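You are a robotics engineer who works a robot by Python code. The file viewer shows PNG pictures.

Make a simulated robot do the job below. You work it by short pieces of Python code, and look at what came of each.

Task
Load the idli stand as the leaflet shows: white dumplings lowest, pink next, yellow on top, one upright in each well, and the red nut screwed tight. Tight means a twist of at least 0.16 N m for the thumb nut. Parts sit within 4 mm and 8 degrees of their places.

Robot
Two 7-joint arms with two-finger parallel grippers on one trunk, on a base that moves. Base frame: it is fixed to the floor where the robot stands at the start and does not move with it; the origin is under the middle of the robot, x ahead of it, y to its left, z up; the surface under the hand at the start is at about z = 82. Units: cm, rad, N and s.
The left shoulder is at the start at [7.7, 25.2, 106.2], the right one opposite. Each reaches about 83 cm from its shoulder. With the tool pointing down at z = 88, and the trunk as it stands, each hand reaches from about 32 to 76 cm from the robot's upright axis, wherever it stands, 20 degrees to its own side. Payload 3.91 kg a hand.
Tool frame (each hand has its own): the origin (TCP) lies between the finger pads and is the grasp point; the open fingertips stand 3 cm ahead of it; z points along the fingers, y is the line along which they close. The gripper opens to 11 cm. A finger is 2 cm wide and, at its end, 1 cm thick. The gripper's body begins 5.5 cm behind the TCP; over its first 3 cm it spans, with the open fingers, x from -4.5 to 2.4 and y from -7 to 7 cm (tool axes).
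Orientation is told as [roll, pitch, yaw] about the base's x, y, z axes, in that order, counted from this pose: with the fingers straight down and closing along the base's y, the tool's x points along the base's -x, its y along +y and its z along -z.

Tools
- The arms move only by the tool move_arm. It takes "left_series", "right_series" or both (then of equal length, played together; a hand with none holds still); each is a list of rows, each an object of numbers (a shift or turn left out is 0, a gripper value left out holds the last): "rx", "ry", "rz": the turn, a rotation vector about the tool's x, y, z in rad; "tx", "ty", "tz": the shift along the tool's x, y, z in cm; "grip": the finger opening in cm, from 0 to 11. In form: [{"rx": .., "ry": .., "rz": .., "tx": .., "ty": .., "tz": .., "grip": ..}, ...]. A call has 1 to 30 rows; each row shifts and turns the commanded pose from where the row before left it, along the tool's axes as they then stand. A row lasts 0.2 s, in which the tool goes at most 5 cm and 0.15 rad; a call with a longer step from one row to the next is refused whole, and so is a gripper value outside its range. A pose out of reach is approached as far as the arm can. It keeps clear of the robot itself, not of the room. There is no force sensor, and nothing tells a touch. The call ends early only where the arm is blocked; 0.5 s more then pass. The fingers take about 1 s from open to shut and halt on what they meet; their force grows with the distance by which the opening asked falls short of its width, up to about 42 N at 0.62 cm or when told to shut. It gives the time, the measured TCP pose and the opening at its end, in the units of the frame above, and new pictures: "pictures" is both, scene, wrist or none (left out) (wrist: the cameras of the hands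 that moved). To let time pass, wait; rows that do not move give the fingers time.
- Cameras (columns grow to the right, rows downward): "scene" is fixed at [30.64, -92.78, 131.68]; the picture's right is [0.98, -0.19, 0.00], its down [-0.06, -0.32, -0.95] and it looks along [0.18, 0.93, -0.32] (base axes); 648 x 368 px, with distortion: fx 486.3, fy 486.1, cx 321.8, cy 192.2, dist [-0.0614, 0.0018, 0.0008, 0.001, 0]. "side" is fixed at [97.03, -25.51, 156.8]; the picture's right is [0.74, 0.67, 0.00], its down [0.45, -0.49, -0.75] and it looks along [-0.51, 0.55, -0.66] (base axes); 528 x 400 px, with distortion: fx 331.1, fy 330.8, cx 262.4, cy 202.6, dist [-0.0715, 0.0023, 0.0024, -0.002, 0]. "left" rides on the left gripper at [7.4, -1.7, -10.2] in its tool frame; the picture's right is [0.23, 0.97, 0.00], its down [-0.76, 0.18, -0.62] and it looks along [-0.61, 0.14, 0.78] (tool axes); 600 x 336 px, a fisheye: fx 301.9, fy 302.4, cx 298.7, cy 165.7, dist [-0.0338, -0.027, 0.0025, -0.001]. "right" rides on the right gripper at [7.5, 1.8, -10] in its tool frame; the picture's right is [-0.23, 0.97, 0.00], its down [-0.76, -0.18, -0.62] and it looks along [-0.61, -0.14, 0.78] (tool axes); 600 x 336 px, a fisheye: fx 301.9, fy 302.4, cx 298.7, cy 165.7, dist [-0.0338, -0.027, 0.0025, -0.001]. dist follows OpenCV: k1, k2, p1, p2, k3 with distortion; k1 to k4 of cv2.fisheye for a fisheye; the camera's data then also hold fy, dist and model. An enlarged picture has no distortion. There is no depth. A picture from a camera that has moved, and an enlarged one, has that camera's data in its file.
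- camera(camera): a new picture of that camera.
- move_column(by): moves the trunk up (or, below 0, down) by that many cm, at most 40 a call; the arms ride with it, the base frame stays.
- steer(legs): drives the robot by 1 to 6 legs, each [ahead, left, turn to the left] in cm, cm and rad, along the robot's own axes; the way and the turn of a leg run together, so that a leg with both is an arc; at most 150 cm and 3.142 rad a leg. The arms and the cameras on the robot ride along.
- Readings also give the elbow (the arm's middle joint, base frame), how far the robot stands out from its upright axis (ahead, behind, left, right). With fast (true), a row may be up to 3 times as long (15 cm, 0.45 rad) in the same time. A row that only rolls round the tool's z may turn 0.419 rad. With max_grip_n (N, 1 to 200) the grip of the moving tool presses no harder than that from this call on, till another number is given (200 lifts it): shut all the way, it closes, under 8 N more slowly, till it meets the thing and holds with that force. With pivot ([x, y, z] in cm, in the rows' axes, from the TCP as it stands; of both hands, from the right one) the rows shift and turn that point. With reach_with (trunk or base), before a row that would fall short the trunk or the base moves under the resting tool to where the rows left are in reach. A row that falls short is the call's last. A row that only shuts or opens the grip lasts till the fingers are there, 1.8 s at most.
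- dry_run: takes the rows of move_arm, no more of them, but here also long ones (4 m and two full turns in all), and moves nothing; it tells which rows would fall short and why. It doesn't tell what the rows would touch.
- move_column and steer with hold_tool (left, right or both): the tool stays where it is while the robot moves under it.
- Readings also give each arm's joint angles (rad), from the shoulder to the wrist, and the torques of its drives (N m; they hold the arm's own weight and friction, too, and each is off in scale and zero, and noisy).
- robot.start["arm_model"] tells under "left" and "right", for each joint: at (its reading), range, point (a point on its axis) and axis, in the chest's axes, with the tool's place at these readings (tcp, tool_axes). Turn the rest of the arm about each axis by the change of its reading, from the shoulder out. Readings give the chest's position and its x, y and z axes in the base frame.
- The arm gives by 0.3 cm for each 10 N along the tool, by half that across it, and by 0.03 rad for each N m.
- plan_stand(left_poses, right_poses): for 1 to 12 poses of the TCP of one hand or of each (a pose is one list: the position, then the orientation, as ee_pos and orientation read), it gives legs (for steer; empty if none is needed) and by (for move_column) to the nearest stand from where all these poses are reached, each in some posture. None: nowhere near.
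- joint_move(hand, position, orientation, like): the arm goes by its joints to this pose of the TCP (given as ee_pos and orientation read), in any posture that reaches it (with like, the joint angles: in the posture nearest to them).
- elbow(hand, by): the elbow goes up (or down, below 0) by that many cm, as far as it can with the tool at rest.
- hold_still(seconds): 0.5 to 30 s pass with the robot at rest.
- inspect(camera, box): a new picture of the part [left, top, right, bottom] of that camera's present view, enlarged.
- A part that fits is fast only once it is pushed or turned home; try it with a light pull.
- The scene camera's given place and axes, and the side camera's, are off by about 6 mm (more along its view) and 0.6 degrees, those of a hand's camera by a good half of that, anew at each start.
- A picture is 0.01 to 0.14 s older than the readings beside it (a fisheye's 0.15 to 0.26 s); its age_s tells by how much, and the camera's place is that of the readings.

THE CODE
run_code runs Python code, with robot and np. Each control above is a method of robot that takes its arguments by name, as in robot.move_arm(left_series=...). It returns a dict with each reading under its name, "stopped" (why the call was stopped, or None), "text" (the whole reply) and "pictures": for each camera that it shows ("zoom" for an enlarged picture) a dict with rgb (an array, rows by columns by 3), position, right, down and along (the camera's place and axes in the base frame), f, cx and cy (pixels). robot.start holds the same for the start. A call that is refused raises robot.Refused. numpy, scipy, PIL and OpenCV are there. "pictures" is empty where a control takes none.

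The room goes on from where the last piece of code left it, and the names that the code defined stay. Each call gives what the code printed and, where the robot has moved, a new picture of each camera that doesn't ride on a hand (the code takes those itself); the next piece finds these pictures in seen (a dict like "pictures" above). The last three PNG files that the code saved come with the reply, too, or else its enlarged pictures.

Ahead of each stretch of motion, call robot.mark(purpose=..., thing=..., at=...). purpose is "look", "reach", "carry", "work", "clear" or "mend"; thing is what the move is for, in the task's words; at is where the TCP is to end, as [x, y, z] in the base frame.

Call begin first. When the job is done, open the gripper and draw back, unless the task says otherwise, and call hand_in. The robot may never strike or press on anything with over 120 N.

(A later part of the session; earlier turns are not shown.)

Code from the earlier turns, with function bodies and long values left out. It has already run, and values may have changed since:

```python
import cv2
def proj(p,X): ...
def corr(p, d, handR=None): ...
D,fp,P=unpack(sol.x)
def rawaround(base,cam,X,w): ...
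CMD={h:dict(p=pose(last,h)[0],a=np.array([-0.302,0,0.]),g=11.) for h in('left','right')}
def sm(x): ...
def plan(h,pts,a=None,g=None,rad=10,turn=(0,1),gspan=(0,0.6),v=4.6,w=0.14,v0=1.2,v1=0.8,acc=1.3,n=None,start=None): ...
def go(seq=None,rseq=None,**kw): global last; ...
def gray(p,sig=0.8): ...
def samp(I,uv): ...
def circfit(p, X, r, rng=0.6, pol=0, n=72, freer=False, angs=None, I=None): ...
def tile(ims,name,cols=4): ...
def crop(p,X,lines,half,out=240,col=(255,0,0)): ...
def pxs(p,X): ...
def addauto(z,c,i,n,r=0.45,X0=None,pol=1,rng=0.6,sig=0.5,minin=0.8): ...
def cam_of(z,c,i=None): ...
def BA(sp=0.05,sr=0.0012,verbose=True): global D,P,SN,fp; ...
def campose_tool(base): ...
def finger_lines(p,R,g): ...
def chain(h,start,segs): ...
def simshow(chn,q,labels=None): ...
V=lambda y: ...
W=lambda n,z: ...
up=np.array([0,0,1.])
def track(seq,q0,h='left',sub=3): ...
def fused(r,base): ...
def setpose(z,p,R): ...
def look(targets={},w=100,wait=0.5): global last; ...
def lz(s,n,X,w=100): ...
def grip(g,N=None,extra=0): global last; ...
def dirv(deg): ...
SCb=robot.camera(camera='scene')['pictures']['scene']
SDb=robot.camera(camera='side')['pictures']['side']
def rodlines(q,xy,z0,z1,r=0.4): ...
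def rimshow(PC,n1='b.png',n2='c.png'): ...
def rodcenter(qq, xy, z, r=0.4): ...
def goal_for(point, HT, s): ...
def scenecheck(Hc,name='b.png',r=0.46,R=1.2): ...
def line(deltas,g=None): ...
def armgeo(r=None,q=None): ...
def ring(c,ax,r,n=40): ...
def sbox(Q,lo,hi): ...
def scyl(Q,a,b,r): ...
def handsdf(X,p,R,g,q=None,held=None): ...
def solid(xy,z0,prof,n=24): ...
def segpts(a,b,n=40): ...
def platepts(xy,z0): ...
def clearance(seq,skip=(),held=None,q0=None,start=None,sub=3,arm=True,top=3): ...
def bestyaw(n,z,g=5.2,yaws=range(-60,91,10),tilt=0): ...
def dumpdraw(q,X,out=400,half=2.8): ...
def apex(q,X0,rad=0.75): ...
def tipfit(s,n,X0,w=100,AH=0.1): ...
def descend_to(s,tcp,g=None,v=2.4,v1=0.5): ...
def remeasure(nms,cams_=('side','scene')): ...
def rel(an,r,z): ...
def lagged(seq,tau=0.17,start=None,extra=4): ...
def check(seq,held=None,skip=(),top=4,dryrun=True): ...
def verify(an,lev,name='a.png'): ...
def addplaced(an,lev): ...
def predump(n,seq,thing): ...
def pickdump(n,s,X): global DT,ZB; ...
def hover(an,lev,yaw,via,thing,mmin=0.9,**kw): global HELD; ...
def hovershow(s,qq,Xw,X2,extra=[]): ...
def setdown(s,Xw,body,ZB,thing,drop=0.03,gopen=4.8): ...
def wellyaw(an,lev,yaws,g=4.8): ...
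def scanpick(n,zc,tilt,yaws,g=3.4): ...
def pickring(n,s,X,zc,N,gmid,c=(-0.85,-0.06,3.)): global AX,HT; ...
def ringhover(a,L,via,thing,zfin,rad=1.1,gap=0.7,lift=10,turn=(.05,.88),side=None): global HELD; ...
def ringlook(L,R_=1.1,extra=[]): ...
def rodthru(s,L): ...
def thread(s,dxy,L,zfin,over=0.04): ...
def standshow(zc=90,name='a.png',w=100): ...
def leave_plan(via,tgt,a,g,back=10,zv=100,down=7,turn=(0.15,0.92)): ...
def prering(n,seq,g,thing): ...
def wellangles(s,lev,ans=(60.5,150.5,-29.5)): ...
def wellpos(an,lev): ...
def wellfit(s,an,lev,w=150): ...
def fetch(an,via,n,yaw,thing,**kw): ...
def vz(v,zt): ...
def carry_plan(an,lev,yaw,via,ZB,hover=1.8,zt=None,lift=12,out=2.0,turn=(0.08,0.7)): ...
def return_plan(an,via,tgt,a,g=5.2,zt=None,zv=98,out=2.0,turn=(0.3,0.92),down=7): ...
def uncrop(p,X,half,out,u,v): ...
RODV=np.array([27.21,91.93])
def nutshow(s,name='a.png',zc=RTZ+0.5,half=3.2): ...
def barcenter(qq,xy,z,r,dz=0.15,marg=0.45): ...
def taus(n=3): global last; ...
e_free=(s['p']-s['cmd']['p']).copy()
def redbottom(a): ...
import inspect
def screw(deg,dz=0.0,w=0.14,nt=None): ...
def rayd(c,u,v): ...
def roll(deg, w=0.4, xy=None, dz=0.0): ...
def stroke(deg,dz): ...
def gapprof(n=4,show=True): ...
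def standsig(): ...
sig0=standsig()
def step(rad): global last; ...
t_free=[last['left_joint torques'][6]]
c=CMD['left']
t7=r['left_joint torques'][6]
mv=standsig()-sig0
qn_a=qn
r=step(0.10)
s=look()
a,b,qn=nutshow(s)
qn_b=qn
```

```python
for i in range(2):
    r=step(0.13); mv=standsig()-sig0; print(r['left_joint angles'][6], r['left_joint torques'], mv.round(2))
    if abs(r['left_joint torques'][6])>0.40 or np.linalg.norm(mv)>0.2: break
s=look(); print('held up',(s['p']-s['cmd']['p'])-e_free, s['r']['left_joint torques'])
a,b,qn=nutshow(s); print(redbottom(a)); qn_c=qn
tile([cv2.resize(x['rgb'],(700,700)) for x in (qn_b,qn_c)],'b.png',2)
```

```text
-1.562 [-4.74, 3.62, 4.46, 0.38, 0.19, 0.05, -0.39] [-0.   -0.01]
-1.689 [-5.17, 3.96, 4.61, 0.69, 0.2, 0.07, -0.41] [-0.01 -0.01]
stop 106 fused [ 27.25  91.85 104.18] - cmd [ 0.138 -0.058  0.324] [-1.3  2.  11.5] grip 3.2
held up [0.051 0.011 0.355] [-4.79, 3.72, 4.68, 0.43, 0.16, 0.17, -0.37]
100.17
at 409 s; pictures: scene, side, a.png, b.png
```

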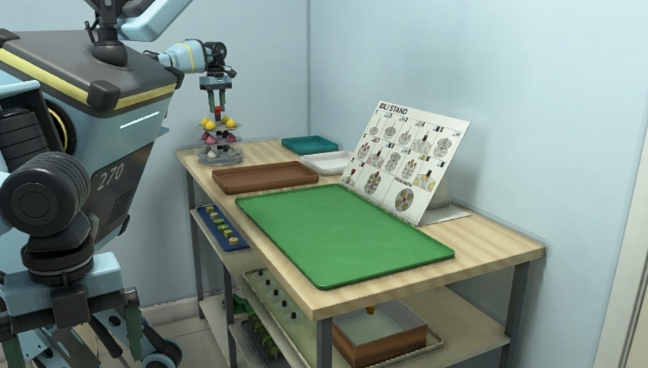

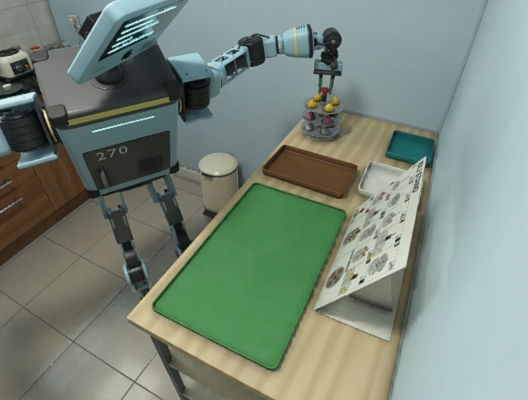

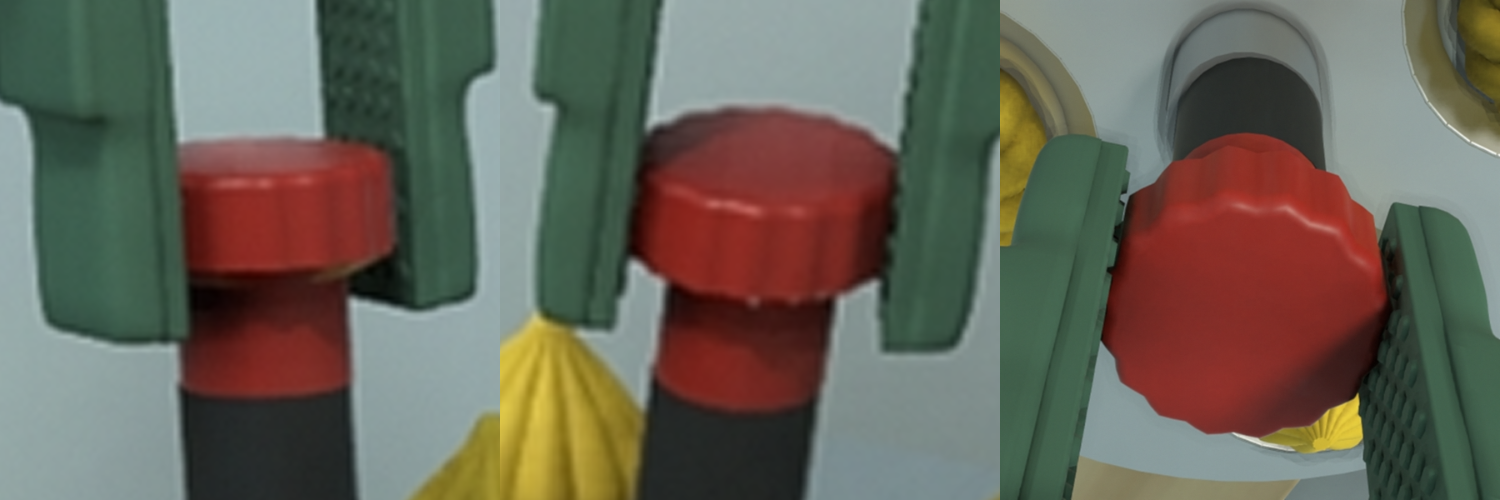

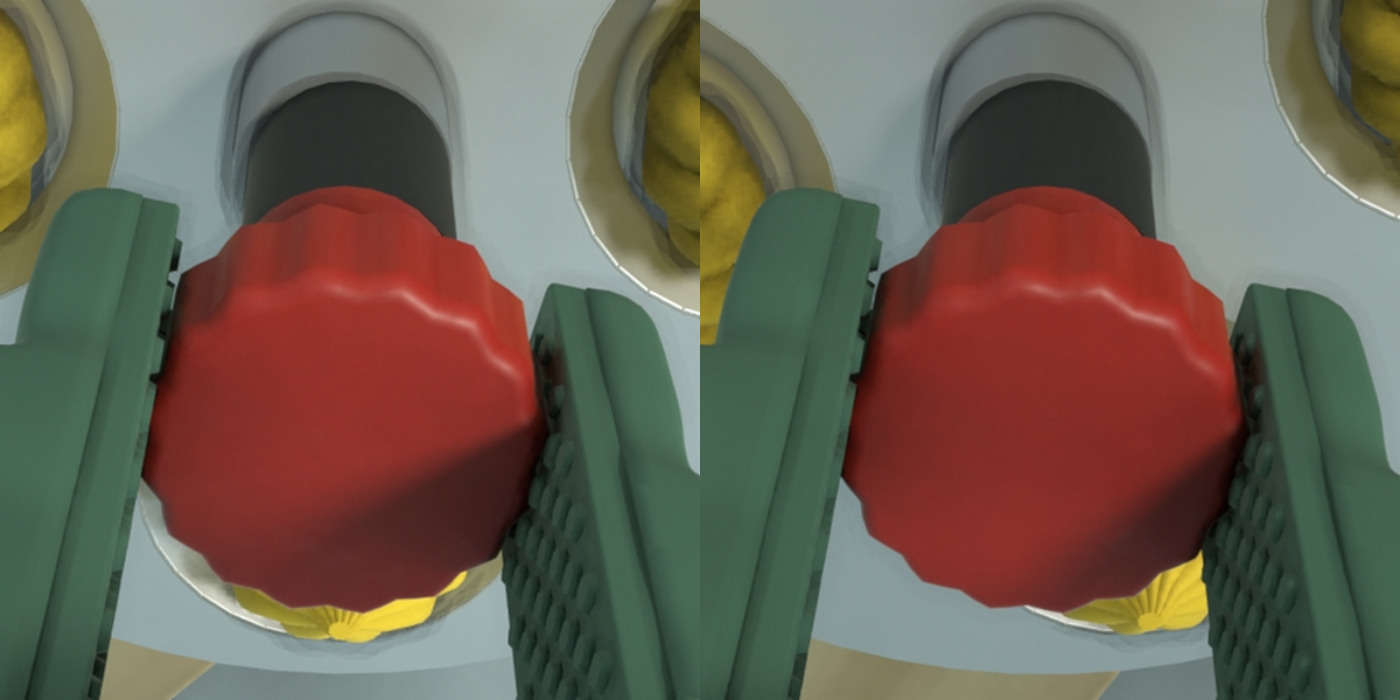

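```python
c=dict(CMD['left']); print(np.degrees(c['a'][0]), c['p'])
ease=[dict(p=c['p']+up*0.35,a=c['a']+np.array([0.01,0,0]),g=c['g'])]
st=dict(ease[0]); st['g']=5.5
end=np.array([37.,76.,113.])
seq=plan('left',[st['p']+up*7.5,end],g=8.0,rad=3,start=st)
print([x['p'].round(1) for x in seq])
check(ease+[st]+seq)
```

```text
-57.72369344964252 [ 27.11  91.91 103.86]
[array([ 27.1,  91.9, 105.8]), array([ 27.1,  91.9, 108.5]), array([ 28. ,  90.5, 111.6]), array([ 30.2,  87. , 112.1]), array([ 32.3,  83.6, 112.4]), array([ 34.1,  80.7, 112.6]), array([ 35.4,  78.5, 112.8]), array([ 36.4,  76.9, 112.9]), array([ 37.,  76., 113.])]
0 11 q [ 1.64  2.07 -0.87  1.56 -1.38  1.91 -1.11] el [  9.  70. 121.] lowest [  6.  70. 119.] margin 0.09 J6 err 0.00
   clear: tip-rod -0.37 @0, tip-S3 1.23 @1, finger-rod 1.83 @0, mount-rod 6.13 @0
   clear: tip-rod -0.43 @0, tip-S3 1.15 @1, finger-rod 1.77 @0, mount-rod 6.07 @0
   every row is in reach
at 409 s; pictures: scene, side
```

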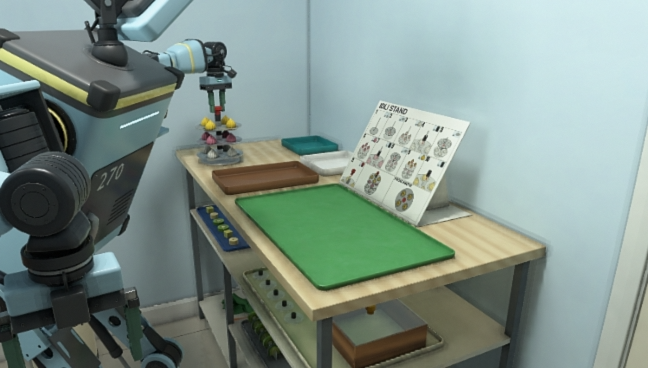

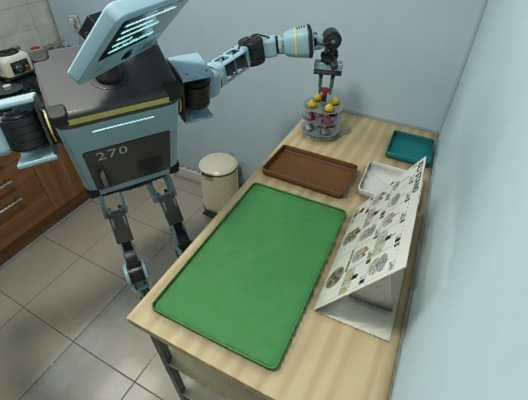

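```python
robot.mark(purpose='clear',thing='red nut',at=[37,76,113])
go(ease); grip(5.5); go(seq)
s=look()
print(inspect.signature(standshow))
X=np.array([*RODV,93.])
z=rawaround(SCb,'scene',X,100); a=corr(z,D['scene']); z=rawaround(SDb,'side',X,88); b=corr(z,D['side']); qh=lz(s,'all',np.array([*RODV,94.]),230)
tile([cv2.resize(c['rgb'],(700,700)) for c in (a,b,qh)],'a.png',3)
```

```text
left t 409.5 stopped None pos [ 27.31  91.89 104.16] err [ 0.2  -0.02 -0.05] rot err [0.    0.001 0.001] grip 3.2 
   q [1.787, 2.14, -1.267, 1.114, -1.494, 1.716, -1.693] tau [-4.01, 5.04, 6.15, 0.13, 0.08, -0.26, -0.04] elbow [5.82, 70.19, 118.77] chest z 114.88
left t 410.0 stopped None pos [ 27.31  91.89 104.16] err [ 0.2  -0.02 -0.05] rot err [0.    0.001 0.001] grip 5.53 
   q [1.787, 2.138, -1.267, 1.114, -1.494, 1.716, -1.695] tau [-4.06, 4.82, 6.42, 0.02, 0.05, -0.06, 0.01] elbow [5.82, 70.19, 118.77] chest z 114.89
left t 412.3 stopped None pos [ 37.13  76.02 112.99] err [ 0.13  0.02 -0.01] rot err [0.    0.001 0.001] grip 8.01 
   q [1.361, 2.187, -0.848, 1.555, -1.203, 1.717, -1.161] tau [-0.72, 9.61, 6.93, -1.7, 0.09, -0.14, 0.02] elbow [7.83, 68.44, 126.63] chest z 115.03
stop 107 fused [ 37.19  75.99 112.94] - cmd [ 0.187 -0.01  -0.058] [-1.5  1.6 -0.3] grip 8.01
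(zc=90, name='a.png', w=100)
at 413 s; pictures: scene, side
```

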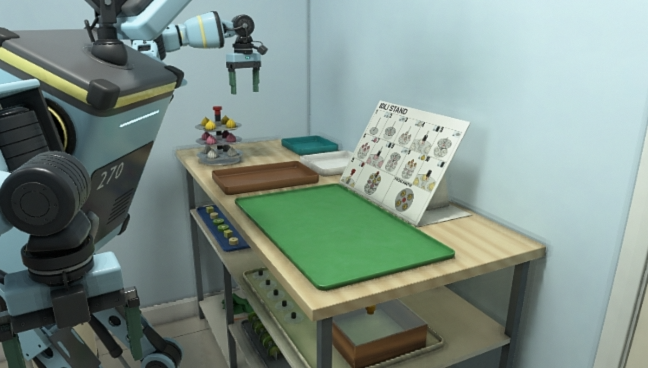

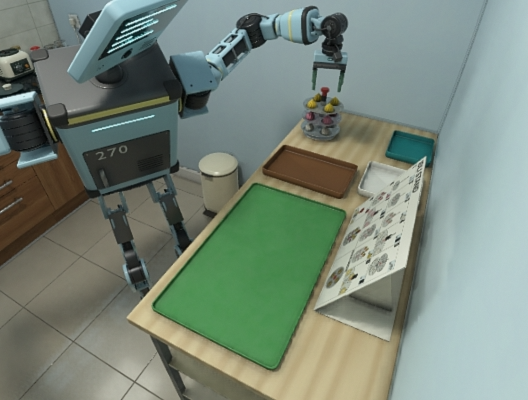

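```python
from PIL import Image
Image.fromarray(np.hstack([cv2.resize(c['rgb'],(700,700)) for c in (a,b)])).save('final1.png')
Image.fromarray(cv2.resize(qh['rgb'],(1000,1000))).save('final2.png')
zl=robot.inspect(camera='scene',box=[335,95,475,230])['pictures']['zoom']
Image.fromarray(cv2.resize(zl['rgb'],None,fx=1.5,fy=1.5,interpolation=cv2.INTER_CUBIC)).save('final3.png')
print((standsig()-sig0).round(2), redbottom(corr(rawaround(SCb,'scene',np.array([*RODV,100.3]),100),D['scene'])))
```

```text
[-0.23  0.19] 100.15
at 413 s; pictures: final1.png, final2.png, final3.png
```

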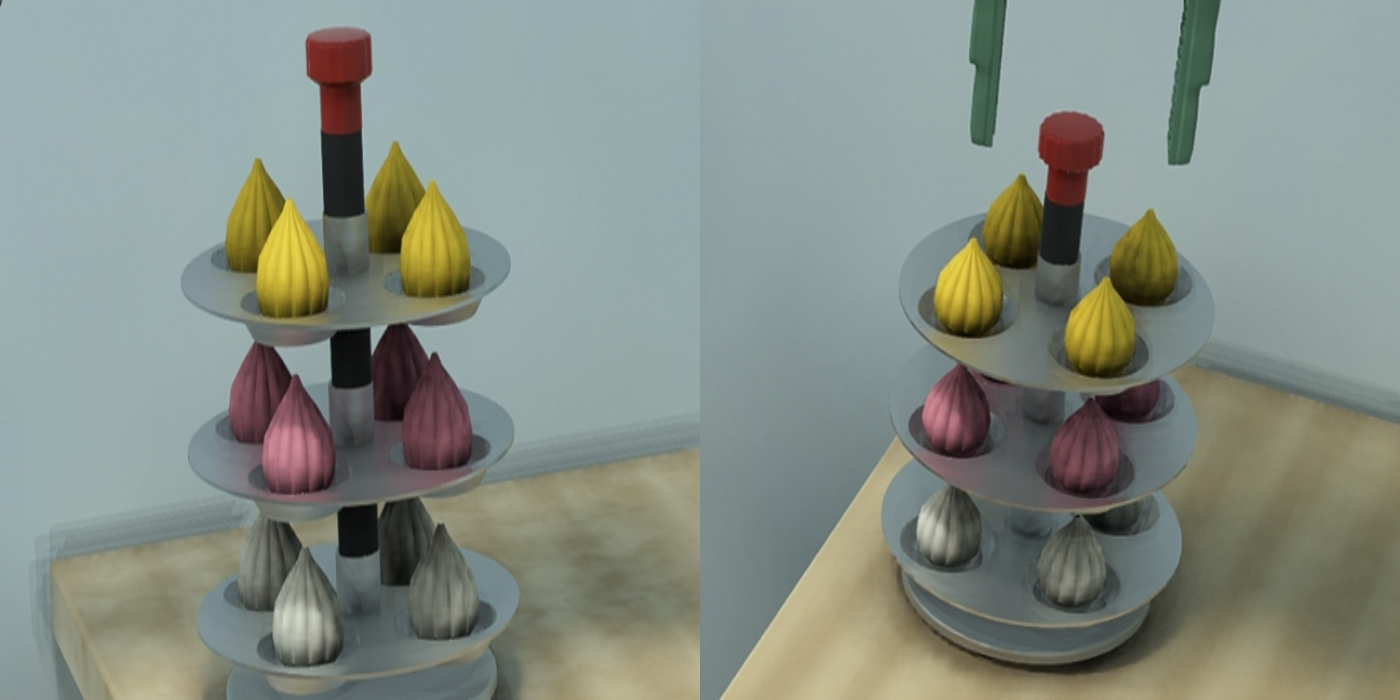

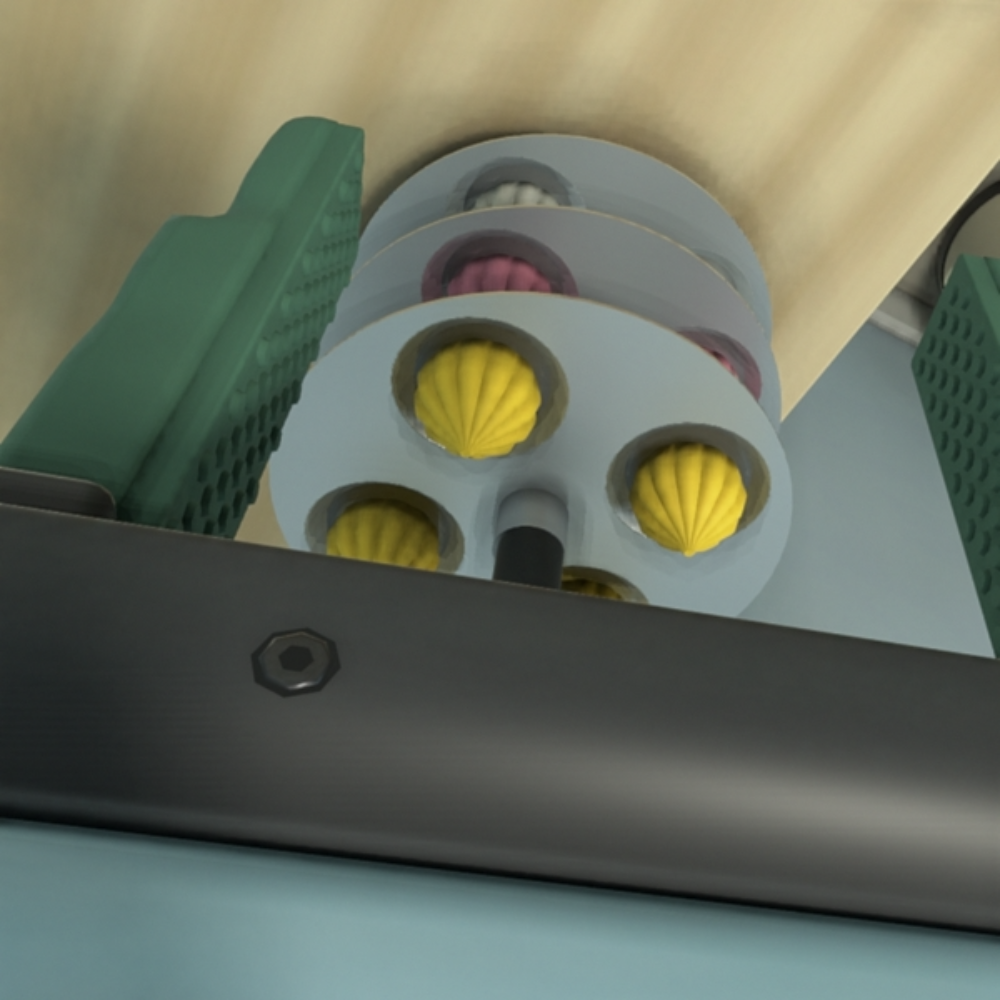

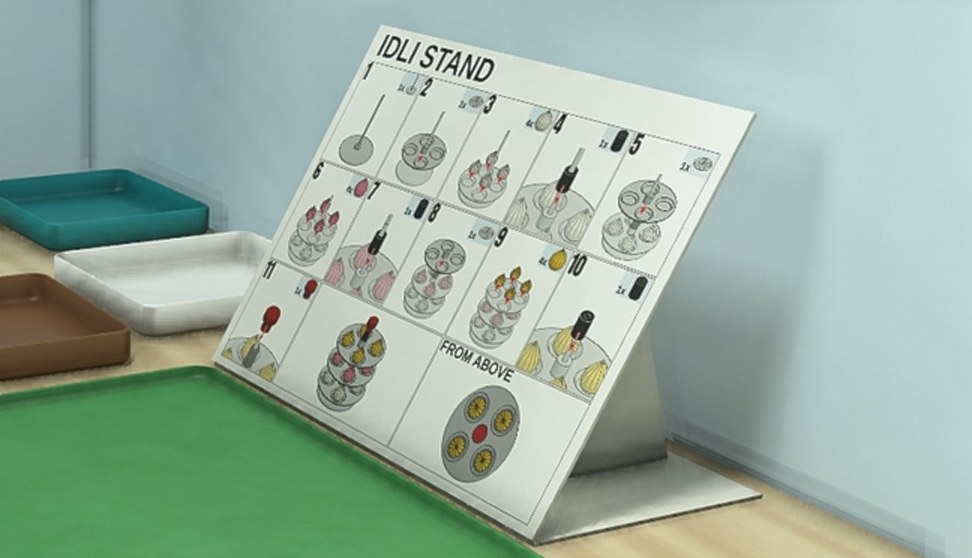

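```python
for lev in (2,):
    for an in (-29.5,-119.5):
        X0=wellpos(an,lev); qq=lz(s,'w%d'%an,X0,90); Xc,rr,e,inl=circfit(qq,X0,2.735,rng=.4,freer=True,n=144)
        d=Xc[:2]-RODV; print(lev,an,(Xc-X0).round(2),round(rr,3),round(inl,2),'angle',np.degrees(np.arctan2(d[1],d[0])).round(1))
ims=[]
for c in (a,b):
    I=cv2.resize(c['rgb'],None,fx=1.4,fy=1.4,interpolation=cv2.INTER_CUBIC).copy()
    for lev in range(3):
        for an in (60.5,150.5,-119.5,-29.5):
            X0=wellpos(an,lev); X0=np.array([X0[0],X0[1],X0[2]+(98.85-wellpos(an,2)[2])]); u=np.ravel(proj(c,X0))*1.4
            cv2.drawMarker(I,(int(round(u[0])),int(round(u[1]))),(0,255,255),cv2.MARKER_CROSS,9,1)
    ims.append(cv2.resize(I,(800,800)))
Image.fromarray(np.hstack(ims)).save('final4.png')
```

```text
2 -29.5 [ 0.11 -0.06  0.  ] 2.727 0.76 angle -30.3
2 -119.5 [0.06 0.13 0.  ] 2.734 0.76 angle -121.0
at 413 s; pictures: final4.png
```

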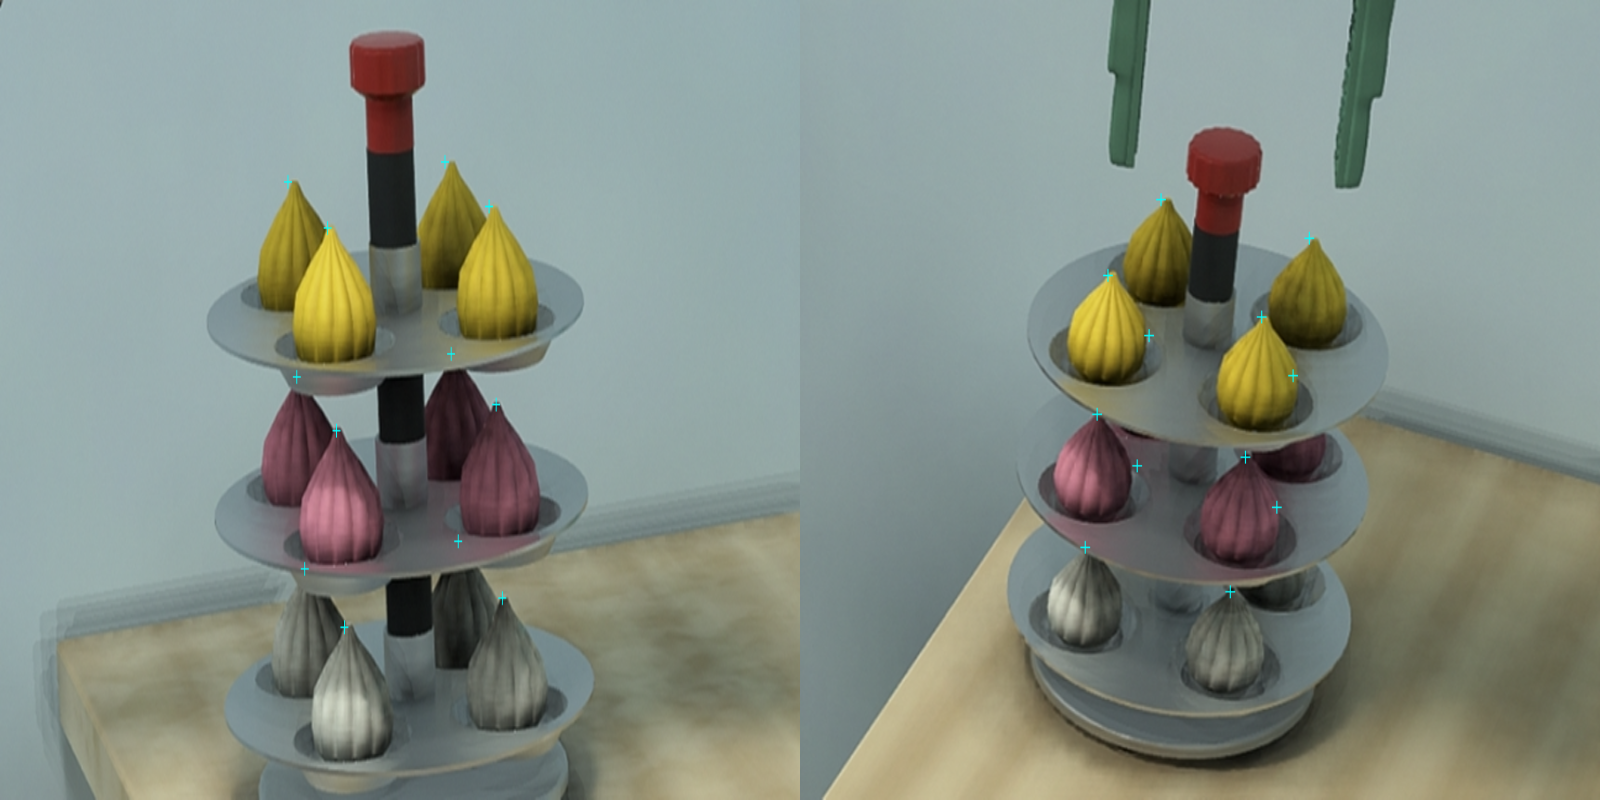

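Request:
hand_in()

```text
Handed in.
```

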